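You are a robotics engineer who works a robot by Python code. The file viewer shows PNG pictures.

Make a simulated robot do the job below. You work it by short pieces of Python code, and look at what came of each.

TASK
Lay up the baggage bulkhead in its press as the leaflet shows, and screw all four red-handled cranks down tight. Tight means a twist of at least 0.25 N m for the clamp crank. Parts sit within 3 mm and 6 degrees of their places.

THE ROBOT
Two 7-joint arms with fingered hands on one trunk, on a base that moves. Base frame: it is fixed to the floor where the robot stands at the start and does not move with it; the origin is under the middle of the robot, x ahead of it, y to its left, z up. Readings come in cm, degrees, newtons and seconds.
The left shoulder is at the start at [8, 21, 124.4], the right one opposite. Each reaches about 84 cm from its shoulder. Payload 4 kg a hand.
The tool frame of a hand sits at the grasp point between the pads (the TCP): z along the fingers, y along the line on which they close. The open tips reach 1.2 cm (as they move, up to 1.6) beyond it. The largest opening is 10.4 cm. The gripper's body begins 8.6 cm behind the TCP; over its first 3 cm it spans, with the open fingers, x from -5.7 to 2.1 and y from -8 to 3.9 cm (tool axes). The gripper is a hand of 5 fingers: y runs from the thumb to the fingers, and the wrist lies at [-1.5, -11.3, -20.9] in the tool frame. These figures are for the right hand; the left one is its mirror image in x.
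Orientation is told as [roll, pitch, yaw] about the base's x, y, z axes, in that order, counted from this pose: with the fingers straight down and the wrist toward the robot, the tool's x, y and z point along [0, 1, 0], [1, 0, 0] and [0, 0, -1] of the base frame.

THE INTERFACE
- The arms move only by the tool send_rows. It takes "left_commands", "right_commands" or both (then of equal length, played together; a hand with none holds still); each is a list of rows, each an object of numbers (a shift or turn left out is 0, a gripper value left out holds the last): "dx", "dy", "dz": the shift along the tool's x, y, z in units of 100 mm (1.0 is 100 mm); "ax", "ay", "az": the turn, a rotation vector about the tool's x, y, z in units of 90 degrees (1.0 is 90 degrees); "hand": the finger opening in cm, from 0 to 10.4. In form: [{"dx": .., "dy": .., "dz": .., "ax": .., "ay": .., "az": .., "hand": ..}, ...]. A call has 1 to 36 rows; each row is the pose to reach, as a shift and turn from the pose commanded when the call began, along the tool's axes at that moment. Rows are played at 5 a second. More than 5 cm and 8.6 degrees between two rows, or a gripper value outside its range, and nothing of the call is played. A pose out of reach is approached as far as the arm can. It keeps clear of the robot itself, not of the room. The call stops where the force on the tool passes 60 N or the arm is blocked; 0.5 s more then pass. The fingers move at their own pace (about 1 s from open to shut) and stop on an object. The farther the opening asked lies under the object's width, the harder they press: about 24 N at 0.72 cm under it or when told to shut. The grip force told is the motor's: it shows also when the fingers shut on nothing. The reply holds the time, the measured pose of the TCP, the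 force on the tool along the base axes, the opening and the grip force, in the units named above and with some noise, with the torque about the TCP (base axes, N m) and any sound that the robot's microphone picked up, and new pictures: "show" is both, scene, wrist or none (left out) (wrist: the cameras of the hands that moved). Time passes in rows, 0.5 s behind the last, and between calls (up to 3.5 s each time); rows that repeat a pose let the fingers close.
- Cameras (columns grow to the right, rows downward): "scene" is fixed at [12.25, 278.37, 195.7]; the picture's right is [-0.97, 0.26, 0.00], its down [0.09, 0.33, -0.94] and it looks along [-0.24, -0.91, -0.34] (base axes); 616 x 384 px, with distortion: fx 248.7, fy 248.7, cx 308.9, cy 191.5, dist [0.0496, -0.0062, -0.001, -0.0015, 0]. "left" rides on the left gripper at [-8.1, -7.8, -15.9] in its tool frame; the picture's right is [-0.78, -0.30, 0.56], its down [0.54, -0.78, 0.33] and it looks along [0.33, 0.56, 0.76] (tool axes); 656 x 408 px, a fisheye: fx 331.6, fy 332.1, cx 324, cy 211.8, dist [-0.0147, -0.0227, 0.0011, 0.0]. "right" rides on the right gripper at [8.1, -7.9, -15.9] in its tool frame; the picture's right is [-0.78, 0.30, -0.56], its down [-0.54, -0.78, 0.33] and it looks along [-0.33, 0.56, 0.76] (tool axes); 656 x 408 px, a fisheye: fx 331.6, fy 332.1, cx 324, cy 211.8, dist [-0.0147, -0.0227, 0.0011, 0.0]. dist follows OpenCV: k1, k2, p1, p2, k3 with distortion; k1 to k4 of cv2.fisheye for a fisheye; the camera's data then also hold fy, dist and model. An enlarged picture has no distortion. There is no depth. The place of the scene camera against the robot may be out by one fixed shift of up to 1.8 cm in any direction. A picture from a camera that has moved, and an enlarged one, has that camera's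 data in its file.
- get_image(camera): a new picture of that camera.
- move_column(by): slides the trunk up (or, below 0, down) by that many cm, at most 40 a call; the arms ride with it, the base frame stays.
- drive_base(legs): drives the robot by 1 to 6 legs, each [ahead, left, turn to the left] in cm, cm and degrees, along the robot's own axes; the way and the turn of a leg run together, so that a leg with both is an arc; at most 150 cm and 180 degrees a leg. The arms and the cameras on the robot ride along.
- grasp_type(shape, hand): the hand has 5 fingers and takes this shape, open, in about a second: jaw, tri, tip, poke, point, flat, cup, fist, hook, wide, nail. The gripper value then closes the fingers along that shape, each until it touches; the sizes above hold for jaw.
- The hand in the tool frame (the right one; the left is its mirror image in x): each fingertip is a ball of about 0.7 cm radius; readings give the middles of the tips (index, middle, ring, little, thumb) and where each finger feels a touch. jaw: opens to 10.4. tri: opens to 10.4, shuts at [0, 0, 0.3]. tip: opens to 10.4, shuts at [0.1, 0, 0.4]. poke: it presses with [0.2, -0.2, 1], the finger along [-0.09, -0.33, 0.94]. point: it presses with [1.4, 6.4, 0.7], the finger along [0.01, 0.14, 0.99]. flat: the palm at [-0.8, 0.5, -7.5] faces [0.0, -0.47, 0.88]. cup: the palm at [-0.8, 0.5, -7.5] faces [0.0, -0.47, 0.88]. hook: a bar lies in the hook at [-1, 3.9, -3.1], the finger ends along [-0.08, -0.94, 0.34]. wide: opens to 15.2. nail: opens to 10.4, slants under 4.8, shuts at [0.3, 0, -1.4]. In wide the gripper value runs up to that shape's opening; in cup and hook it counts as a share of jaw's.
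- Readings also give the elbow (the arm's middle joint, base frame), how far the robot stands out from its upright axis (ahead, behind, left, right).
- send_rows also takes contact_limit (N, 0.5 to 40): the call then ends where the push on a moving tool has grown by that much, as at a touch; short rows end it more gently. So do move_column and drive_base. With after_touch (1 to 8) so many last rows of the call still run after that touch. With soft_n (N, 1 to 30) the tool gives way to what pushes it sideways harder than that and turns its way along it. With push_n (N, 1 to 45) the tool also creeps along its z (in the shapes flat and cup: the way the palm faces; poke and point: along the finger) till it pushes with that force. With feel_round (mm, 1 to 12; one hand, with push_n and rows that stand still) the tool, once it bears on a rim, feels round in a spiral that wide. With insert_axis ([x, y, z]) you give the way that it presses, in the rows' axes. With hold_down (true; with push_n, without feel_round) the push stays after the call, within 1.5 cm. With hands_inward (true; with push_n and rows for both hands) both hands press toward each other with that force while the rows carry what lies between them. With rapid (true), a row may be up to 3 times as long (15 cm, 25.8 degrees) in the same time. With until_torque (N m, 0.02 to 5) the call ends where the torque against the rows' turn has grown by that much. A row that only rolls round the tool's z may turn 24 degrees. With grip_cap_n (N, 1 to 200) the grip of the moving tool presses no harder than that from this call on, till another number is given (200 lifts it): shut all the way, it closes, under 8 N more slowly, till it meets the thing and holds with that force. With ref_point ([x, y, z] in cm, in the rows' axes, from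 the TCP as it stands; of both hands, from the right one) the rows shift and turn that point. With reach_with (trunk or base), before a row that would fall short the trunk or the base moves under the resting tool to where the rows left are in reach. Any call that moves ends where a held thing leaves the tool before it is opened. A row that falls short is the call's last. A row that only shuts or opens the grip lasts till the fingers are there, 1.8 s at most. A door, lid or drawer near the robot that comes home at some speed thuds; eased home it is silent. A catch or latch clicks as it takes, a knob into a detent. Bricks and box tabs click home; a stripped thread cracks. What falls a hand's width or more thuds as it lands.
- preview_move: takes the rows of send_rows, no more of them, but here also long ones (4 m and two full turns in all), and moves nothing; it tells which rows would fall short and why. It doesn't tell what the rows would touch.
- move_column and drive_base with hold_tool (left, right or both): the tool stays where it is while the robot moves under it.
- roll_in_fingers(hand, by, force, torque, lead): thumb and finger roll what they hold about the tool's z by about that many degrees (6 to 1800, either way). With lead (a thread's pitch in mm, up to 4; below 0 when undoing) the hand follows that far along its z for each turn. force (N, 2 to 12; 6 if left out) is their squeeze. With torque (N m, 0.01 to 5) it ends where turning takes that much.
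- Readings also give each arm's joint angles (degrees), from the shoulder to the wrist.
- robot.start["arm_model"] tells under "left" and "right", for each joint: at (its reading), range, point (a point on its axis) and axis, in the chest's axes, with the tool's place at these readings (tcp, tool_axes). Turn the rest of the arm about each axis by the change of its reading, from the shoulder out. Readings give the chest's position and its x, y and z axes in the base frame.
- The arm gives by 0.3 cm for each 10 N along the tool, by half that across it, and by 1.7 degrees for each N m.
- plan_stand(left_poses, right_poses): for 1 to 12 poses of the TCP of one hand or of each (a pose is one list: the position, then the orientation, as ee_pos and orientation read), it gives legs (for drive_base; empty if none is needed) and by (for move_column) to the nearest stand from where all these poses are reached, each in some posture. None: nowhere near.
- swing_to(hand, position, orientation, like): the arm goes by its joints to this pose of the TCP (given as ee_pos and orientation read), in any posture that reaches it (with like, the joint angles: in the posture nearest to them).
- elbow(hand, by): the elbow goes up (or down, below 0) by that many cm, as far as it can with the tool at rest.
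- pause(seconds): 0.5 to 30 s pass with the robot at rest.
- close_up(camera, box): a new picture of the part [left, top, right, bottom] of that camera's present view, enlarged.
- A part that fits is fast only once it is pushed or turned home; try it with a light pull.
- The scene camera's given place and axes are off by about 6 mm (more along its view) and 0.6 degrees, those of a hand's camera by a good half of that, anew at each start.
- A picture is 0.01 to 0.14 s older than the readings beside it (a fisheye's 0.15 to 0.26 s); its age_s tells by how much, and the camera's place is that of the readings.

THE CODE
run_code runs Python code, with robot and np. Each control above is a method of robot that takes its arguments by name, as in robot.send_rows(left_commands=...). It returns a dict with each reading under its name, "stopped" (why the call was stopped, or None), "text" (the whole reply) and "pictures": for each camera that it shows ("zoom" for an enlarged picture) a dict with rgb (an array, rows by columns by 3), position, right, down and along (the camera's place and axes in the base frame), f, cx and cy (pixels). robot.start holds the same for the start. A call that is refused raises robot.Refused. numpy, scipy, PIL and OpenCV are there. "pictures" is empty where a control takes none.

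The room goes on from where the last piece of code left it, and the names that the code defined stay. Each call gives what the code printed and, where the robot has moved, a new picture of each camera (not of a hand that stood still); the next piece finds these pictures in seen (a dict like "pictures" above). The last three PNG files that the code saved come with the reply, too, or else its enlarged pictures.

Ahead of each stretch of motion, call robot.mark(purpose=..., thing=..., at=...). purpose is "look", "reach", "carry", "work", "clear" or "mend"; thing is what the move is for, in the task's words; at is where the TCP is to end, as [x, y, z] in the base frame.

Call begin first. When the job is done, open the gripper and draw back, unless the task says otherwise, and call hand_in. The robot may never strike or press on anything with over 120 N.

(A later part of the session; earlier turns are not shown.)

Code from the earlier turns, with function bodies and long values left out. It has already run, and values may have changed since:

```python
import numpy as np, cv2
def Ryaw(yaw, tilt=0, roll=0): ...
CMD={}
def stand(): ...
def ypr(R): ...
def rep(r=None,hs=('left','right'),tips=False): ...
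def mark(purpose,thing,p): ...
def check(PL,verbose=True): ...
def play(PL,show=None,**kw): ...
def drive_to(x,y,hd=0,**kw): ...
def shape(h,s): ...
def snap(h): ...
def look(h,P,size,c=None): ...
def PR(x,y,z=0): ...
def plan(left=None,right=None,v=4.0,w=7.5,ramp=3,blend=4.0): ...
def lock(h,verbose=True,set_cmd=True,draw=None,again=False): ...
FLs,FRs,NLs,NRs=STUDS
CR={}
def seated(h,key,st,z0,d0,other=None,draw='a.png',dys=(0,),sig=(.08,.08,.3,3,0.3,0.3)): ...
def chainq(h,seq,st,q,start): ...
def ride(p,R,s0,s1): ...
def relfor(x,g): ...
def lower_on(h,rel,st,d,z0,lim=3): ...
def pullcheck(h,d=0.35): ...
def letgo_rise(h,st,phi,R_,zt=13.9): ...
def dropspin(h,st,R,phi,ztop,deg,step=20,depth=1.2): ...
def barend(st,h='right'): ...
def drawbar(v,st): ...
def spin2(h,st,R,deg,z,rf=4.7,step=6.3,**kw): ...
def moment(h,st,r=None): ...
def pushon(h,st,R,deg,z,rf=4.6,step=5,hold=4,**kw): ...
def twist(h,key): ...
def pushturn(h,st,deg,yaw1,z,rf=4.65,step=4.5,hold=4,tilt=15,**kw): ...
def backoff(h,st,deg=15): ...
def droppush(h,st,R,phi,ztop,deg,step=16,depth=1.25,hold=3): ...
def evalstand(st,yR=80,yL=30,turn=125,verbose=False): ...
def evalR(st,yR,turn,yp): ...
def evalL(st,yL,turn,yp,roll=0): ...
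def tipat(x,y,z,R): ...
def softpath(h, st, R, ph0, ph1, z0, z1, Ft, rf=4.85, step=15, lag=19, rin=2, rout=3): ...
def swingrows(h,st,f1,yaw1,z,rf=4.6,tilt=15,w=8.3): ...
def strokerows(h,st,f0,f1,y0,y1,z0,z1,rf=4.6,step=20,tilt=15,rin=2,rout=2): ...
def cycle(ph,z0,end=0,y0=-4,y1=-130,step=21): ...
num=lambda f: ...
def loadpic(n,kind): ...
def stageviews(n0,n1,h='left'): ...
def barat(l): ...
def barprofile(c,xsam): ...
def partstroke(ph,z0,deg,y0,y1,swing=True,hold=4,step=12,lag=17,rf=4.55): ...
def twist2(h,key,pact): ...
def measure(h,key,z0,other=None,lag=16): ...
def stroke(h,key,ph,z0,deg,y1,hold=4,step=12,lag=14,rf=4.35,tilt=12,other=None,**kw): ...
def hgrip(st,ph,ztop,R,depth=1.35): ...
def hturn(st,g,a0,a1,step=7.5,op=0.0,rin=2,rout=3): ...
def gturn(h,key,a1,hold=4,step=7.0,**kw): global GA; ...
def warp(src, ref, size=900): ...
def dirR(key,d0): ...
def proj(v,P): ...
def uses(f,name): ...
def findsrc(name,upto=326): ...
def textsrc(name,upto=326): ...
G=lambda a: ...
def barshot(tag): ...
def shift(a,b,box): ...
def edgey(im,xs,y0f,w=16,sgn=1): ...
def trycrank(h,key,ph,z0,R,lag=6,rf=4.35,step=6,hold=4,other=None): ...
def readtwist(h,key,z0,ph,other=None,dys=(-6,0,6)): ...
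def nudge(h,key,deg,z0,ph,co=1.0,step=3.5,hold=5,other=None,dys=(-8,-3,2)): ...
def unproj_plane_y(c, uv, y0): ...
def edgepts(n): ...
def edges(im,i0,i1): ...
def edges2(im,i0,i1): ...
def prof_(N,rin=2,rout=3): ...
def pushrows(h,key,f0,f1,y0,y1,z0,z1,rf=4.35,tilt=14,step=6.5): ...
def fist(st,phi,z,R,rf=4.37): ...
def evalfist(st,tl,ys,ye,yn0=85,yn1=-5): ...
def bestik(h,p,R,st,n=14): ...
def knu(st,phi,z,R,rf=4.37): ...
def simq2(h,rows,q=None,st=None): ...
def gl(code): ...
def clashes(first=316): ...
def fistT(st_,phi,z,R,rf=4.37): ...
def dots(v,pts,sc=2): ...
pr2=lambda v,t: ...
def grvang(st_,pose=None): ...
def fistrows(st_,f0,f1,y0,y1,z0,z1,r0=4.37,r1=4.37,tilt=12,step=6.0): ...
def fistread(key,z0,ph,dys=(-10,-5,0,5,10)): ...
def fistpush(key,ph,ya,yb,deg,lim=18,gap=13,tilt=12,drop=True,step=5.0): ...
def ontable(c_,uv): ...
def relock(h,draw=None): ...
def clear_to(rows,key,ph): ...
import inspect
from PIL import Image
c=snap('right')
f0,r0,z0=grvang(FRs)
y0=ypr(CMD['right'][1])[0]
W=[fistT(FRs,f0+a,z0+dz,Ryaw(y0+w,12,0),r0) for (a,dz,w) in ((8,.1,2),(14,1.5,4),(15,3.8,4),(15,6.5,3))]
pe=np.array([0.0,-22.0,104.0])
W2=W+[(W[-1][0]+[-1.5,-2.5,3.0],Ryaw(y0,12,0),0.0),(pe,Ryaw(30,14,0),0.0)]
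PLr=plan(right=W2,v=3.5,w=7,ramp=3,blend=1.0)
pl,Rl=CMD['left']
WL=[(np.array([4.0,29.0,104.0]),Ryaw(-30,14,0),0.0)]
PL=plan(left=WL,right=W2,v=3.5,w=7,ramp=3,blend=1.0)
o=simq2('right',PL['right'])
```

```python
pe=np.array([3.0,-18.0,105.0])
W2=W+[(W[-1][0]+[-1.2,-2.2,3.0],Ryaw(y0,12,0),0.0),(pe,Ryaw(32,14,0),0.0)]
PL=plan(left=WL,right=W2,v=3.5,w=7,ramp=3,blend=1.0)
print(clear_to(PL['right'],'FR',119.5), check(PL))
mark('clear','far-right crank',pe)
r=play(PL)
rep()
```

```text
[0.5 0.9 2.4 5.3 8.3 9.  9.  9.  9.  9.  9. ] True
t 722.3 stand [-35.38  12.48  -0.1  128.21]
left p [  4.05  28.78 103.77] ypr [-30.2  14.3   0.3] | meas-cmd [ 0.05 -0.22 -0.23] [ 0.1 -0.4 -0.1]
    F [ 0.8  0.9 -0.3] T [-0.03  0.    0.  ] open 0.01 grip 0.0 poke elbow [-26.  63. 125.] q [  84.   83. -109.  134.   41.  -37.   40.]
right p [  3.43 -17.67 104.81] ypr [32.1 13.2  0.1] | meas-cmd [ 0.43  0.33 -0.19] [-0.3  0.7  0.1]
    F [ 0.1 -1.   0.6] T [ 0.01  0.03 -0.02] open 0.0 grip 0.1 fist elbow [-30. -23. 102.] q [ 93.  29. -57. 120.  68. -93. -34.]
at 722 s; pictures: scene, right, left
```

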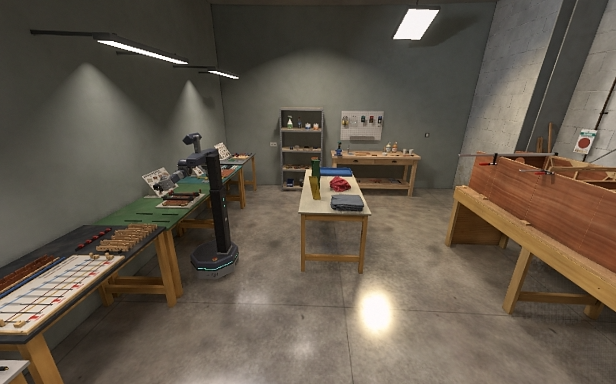

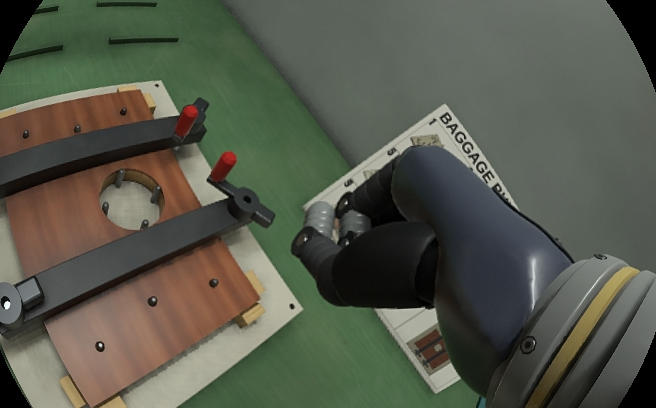

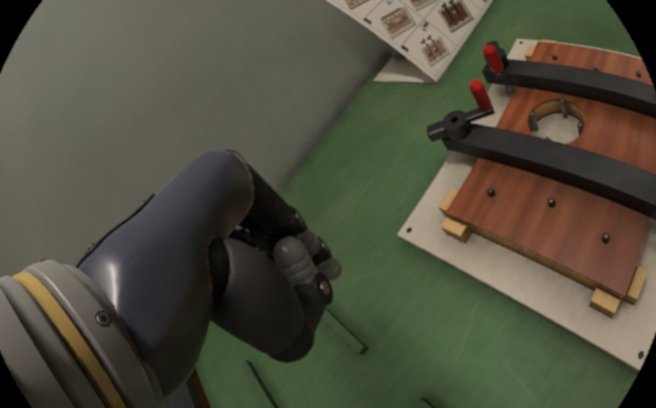

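```python
lock('right',verbose=False); lock('left',verbose=False)
x=seated('right','FR',FRs,7.04,119.5,other='left',dys=(0,-6,6),draw='a.png')
x=seated('right','FL',FLs,7.04,-143,other='left',dys=(0,-6,6),draw='b.png')
z=robot.close_up(camera='right',box=[0,70,330,408])
Image.fromarray(z['pictures']['zoom']['rgb']).save('c.png')
```

```text
crank [ 14.13  -7.2   90.82 119.86   0.14  -0.11] [(133, 149), (75, 152)]
hub bottom - stud [0.03 0.01 5.07] axis tilt xy [-0.2  0.1] dir 119.9
crank [  14.18    6.37   90.81 -142.23    0.1    -0.01] [(90, 152), (118, 152)]
hub bottom - stud [ 0.03 -0.01  5.05] axis tilt xy [-0.1 -0.1] dir -142.2
at 722 s; pictures: a.png, b.png, c.png
```

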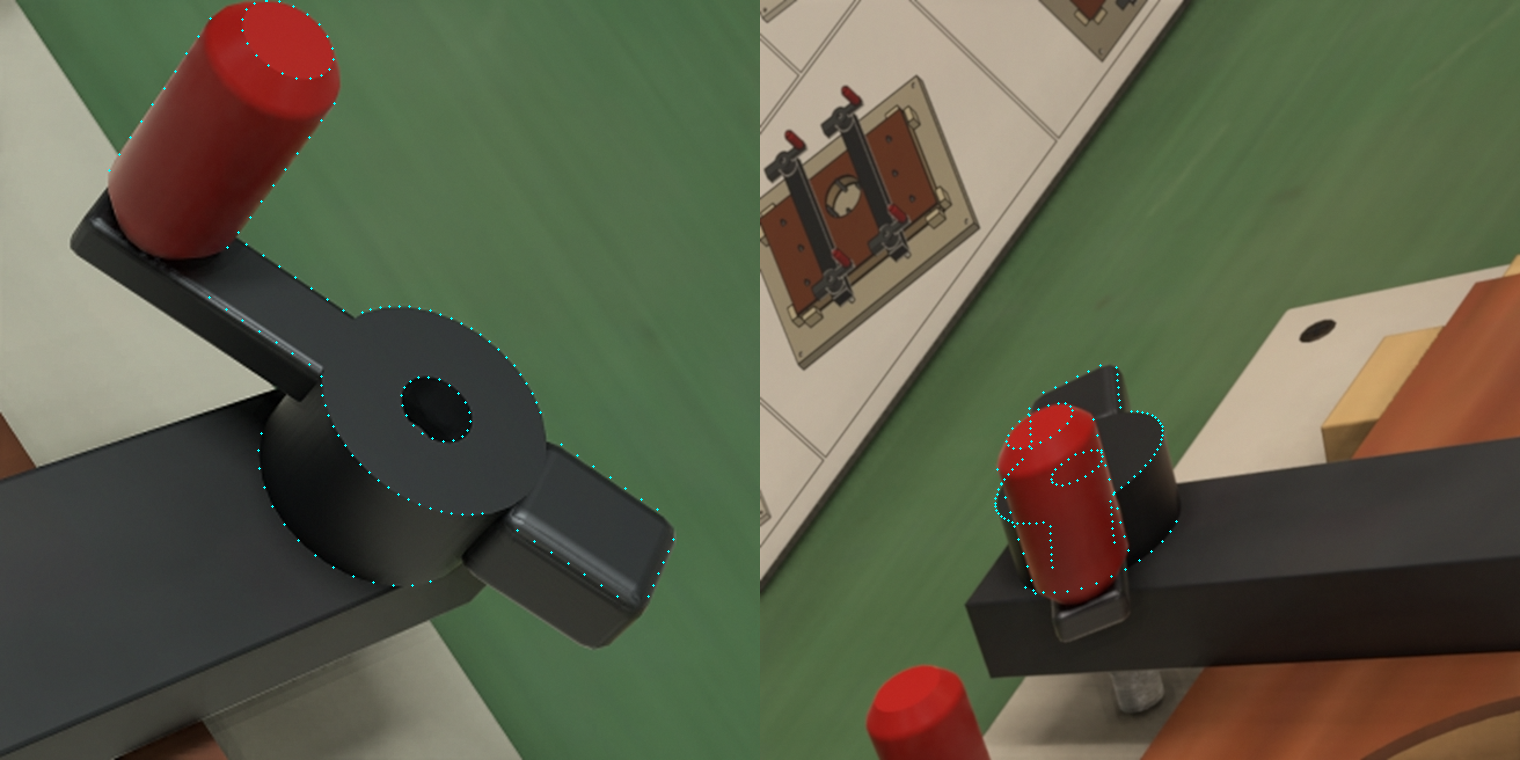

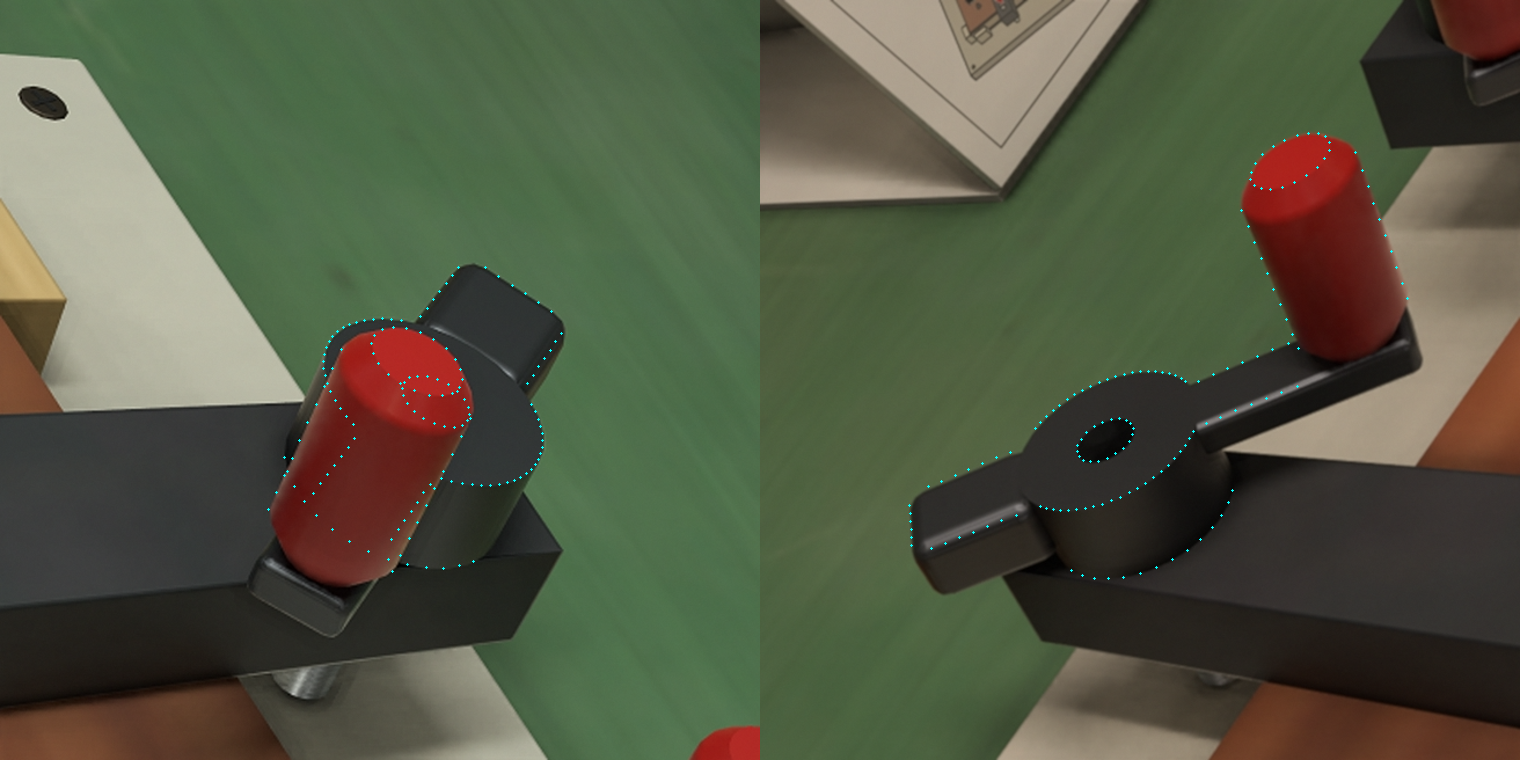

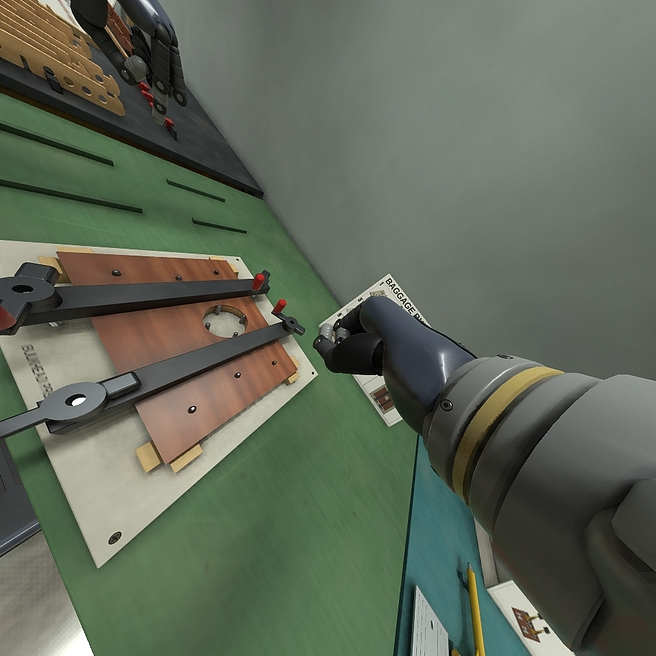

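```python
mark('clear','baggage bulkhead press',CMD['right'][0])
shape('right','jaw')
mark('clear','baggage bulkhead press',CMD['left'][0])
shape('left','jaw')
rep()
lock('right',verbose=False)
c=snap('right')
im=[]
for st_,ph in ((NRs,-176.6),(NLs,-114)):
    P=PR(st_[0],st_[1],7.0)
    v=look('right',P,9)
    im.append(v['rgb'] if isinstance(v,dict) else v)
Image.fromarray(np.hstack([np.array(Image.fromarray(i).resize((700,700))) for i in im])).save('a.png')
v=look('left',PR(0,0,3),24); Image.fromarray(v['rgb'] if isinstance(v,dict) else v).save('b.png')
v=look('right',PR(0,0,3),24); Image.fromarray(v['rgb'] if isinstance(v,dict) else v).save('c.png')
```

```text
t 723.2 stand [-35.38  12.48  -0.1  127.91]
right p [  3.43 -17.65 104.81] ypr [32.1 13.2  0.1] | meas-cmd [ 0.19 -0.05 -0.1 ] [ 0.1 -0.1  0. ]
    F [-0.3 -0.2  0.4] T [0.   0.03 0.  ] open 9.65 grip 0.1 jaw elbow [-30. -23. 102.] q [ 93.  30. -57. 120.  69. -93. -33.]
    tips [[0.68, 5.26, 0.49], [-1.05, 5.27, 0.48], [-2.83, 5.45, 0.16], [-4.25, 4.69, -1.38], [0.18, -5.45, 0.22]]
t 724.4 stand [-35.38  12.48  -0.1  127.91]
left p [  4.07  28.79 103.75] ypr [-30.3  14.2   0.2] | meas-cmd [ 0.18  0.1  -0.15] [-0.1  0.1 -0. ]
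    F [1.1 0.5 0.8] T [ 0.    0.03 -0.01] open 9.49 grip 0.0 jaw elbow [-26.  63. 125.] q [  84.   83. -109.  134.   41.  -37.   40.]
    tips [[-0.45, 5.03, 0.54], [1.06, 5.35, 0.41], [2.78, 4.98, 0.25], [4.36, 4.85, -1.47], [0.03, -5.61, 0.16]]
t 724.4 stand [-35.38  12.48  -0.1  127.91]
left p [  4.07  28.79 103.75] ypr [-30.3  14.2   0.2] | meas-cmd [ 0.18  0.1  -0.15] [-0.1  0.1 -0. ]
    F [1.1 0.5 0.8] T [ 0.    0.03 -0.01] open 9.49 grip 0.0 jaw elbow [-26.  63. 125.] q [  84.   83. -109.  134.   41.  -37.   40.]
right p [  3.42 -17.66 104.82] ypr [32.1 13.2  0.1] | meas-cmd [ 0.18 -0.05 -0.09] [ 0.1 -0.1  0. ]
    F [ 0.1  0.  -0.6] T [-0.   -0.02  0.03] open 9.82 grip 0.1 jaw elbow [-30. -23. 102.] q [ 93.  30. -57. 120.  69. -93. -33.]
at 725 s; pictures: scene, right, left, a.png, b.png, c.png
```

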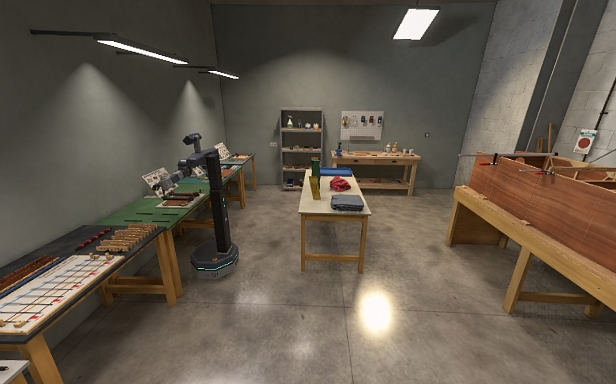

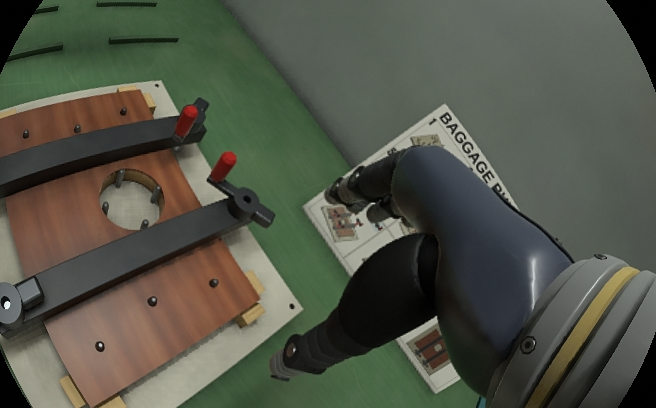

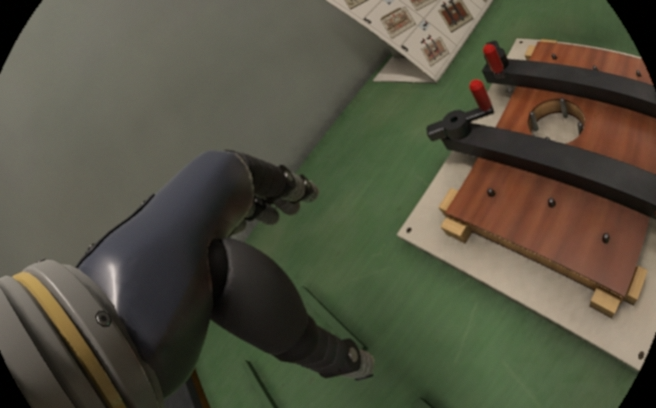

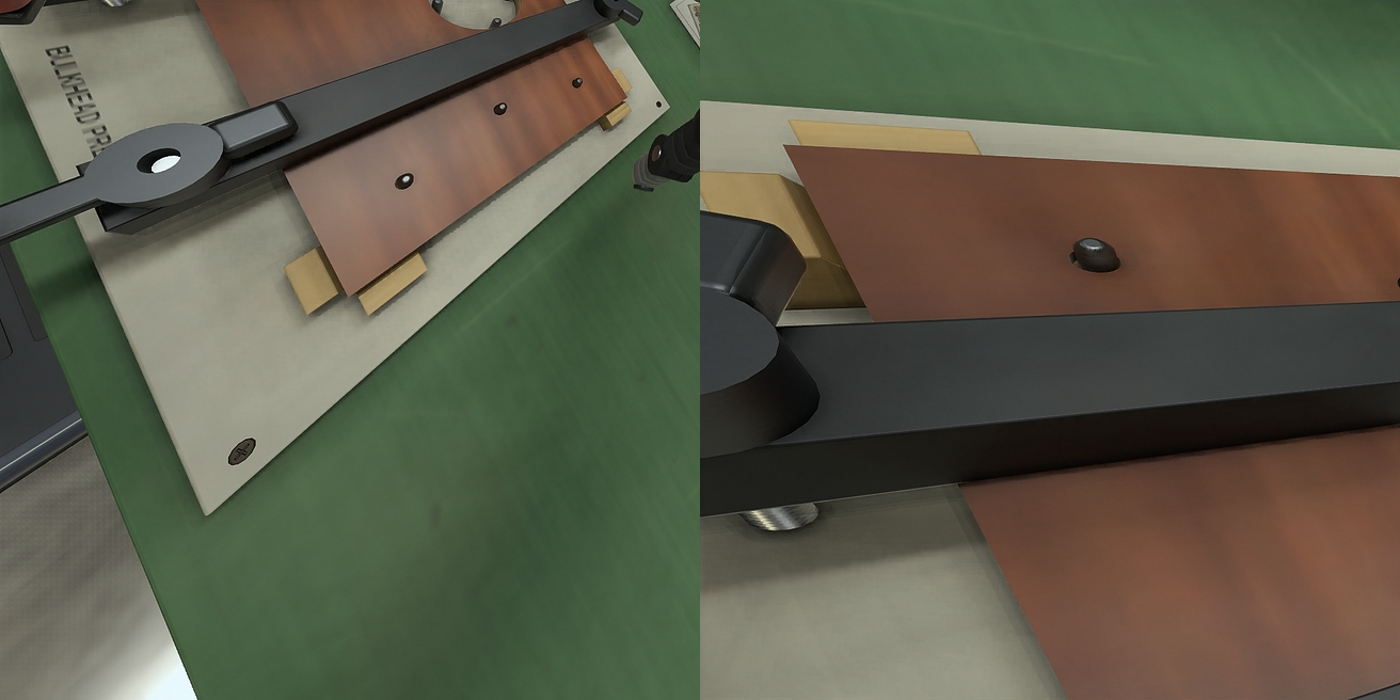

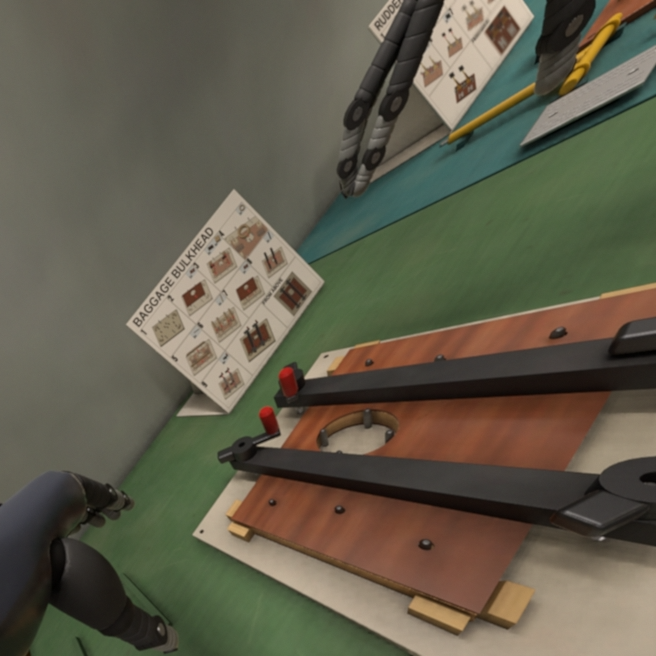

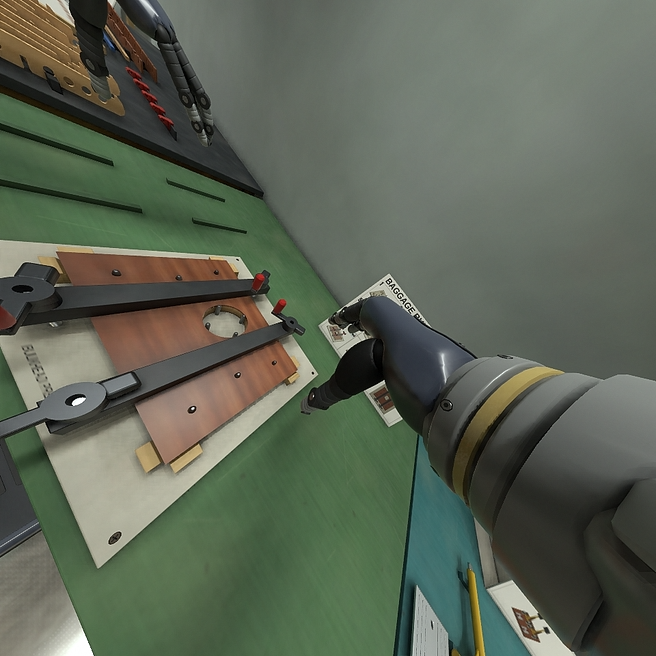

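Request:
hand_in()

```text
Handed in.
```

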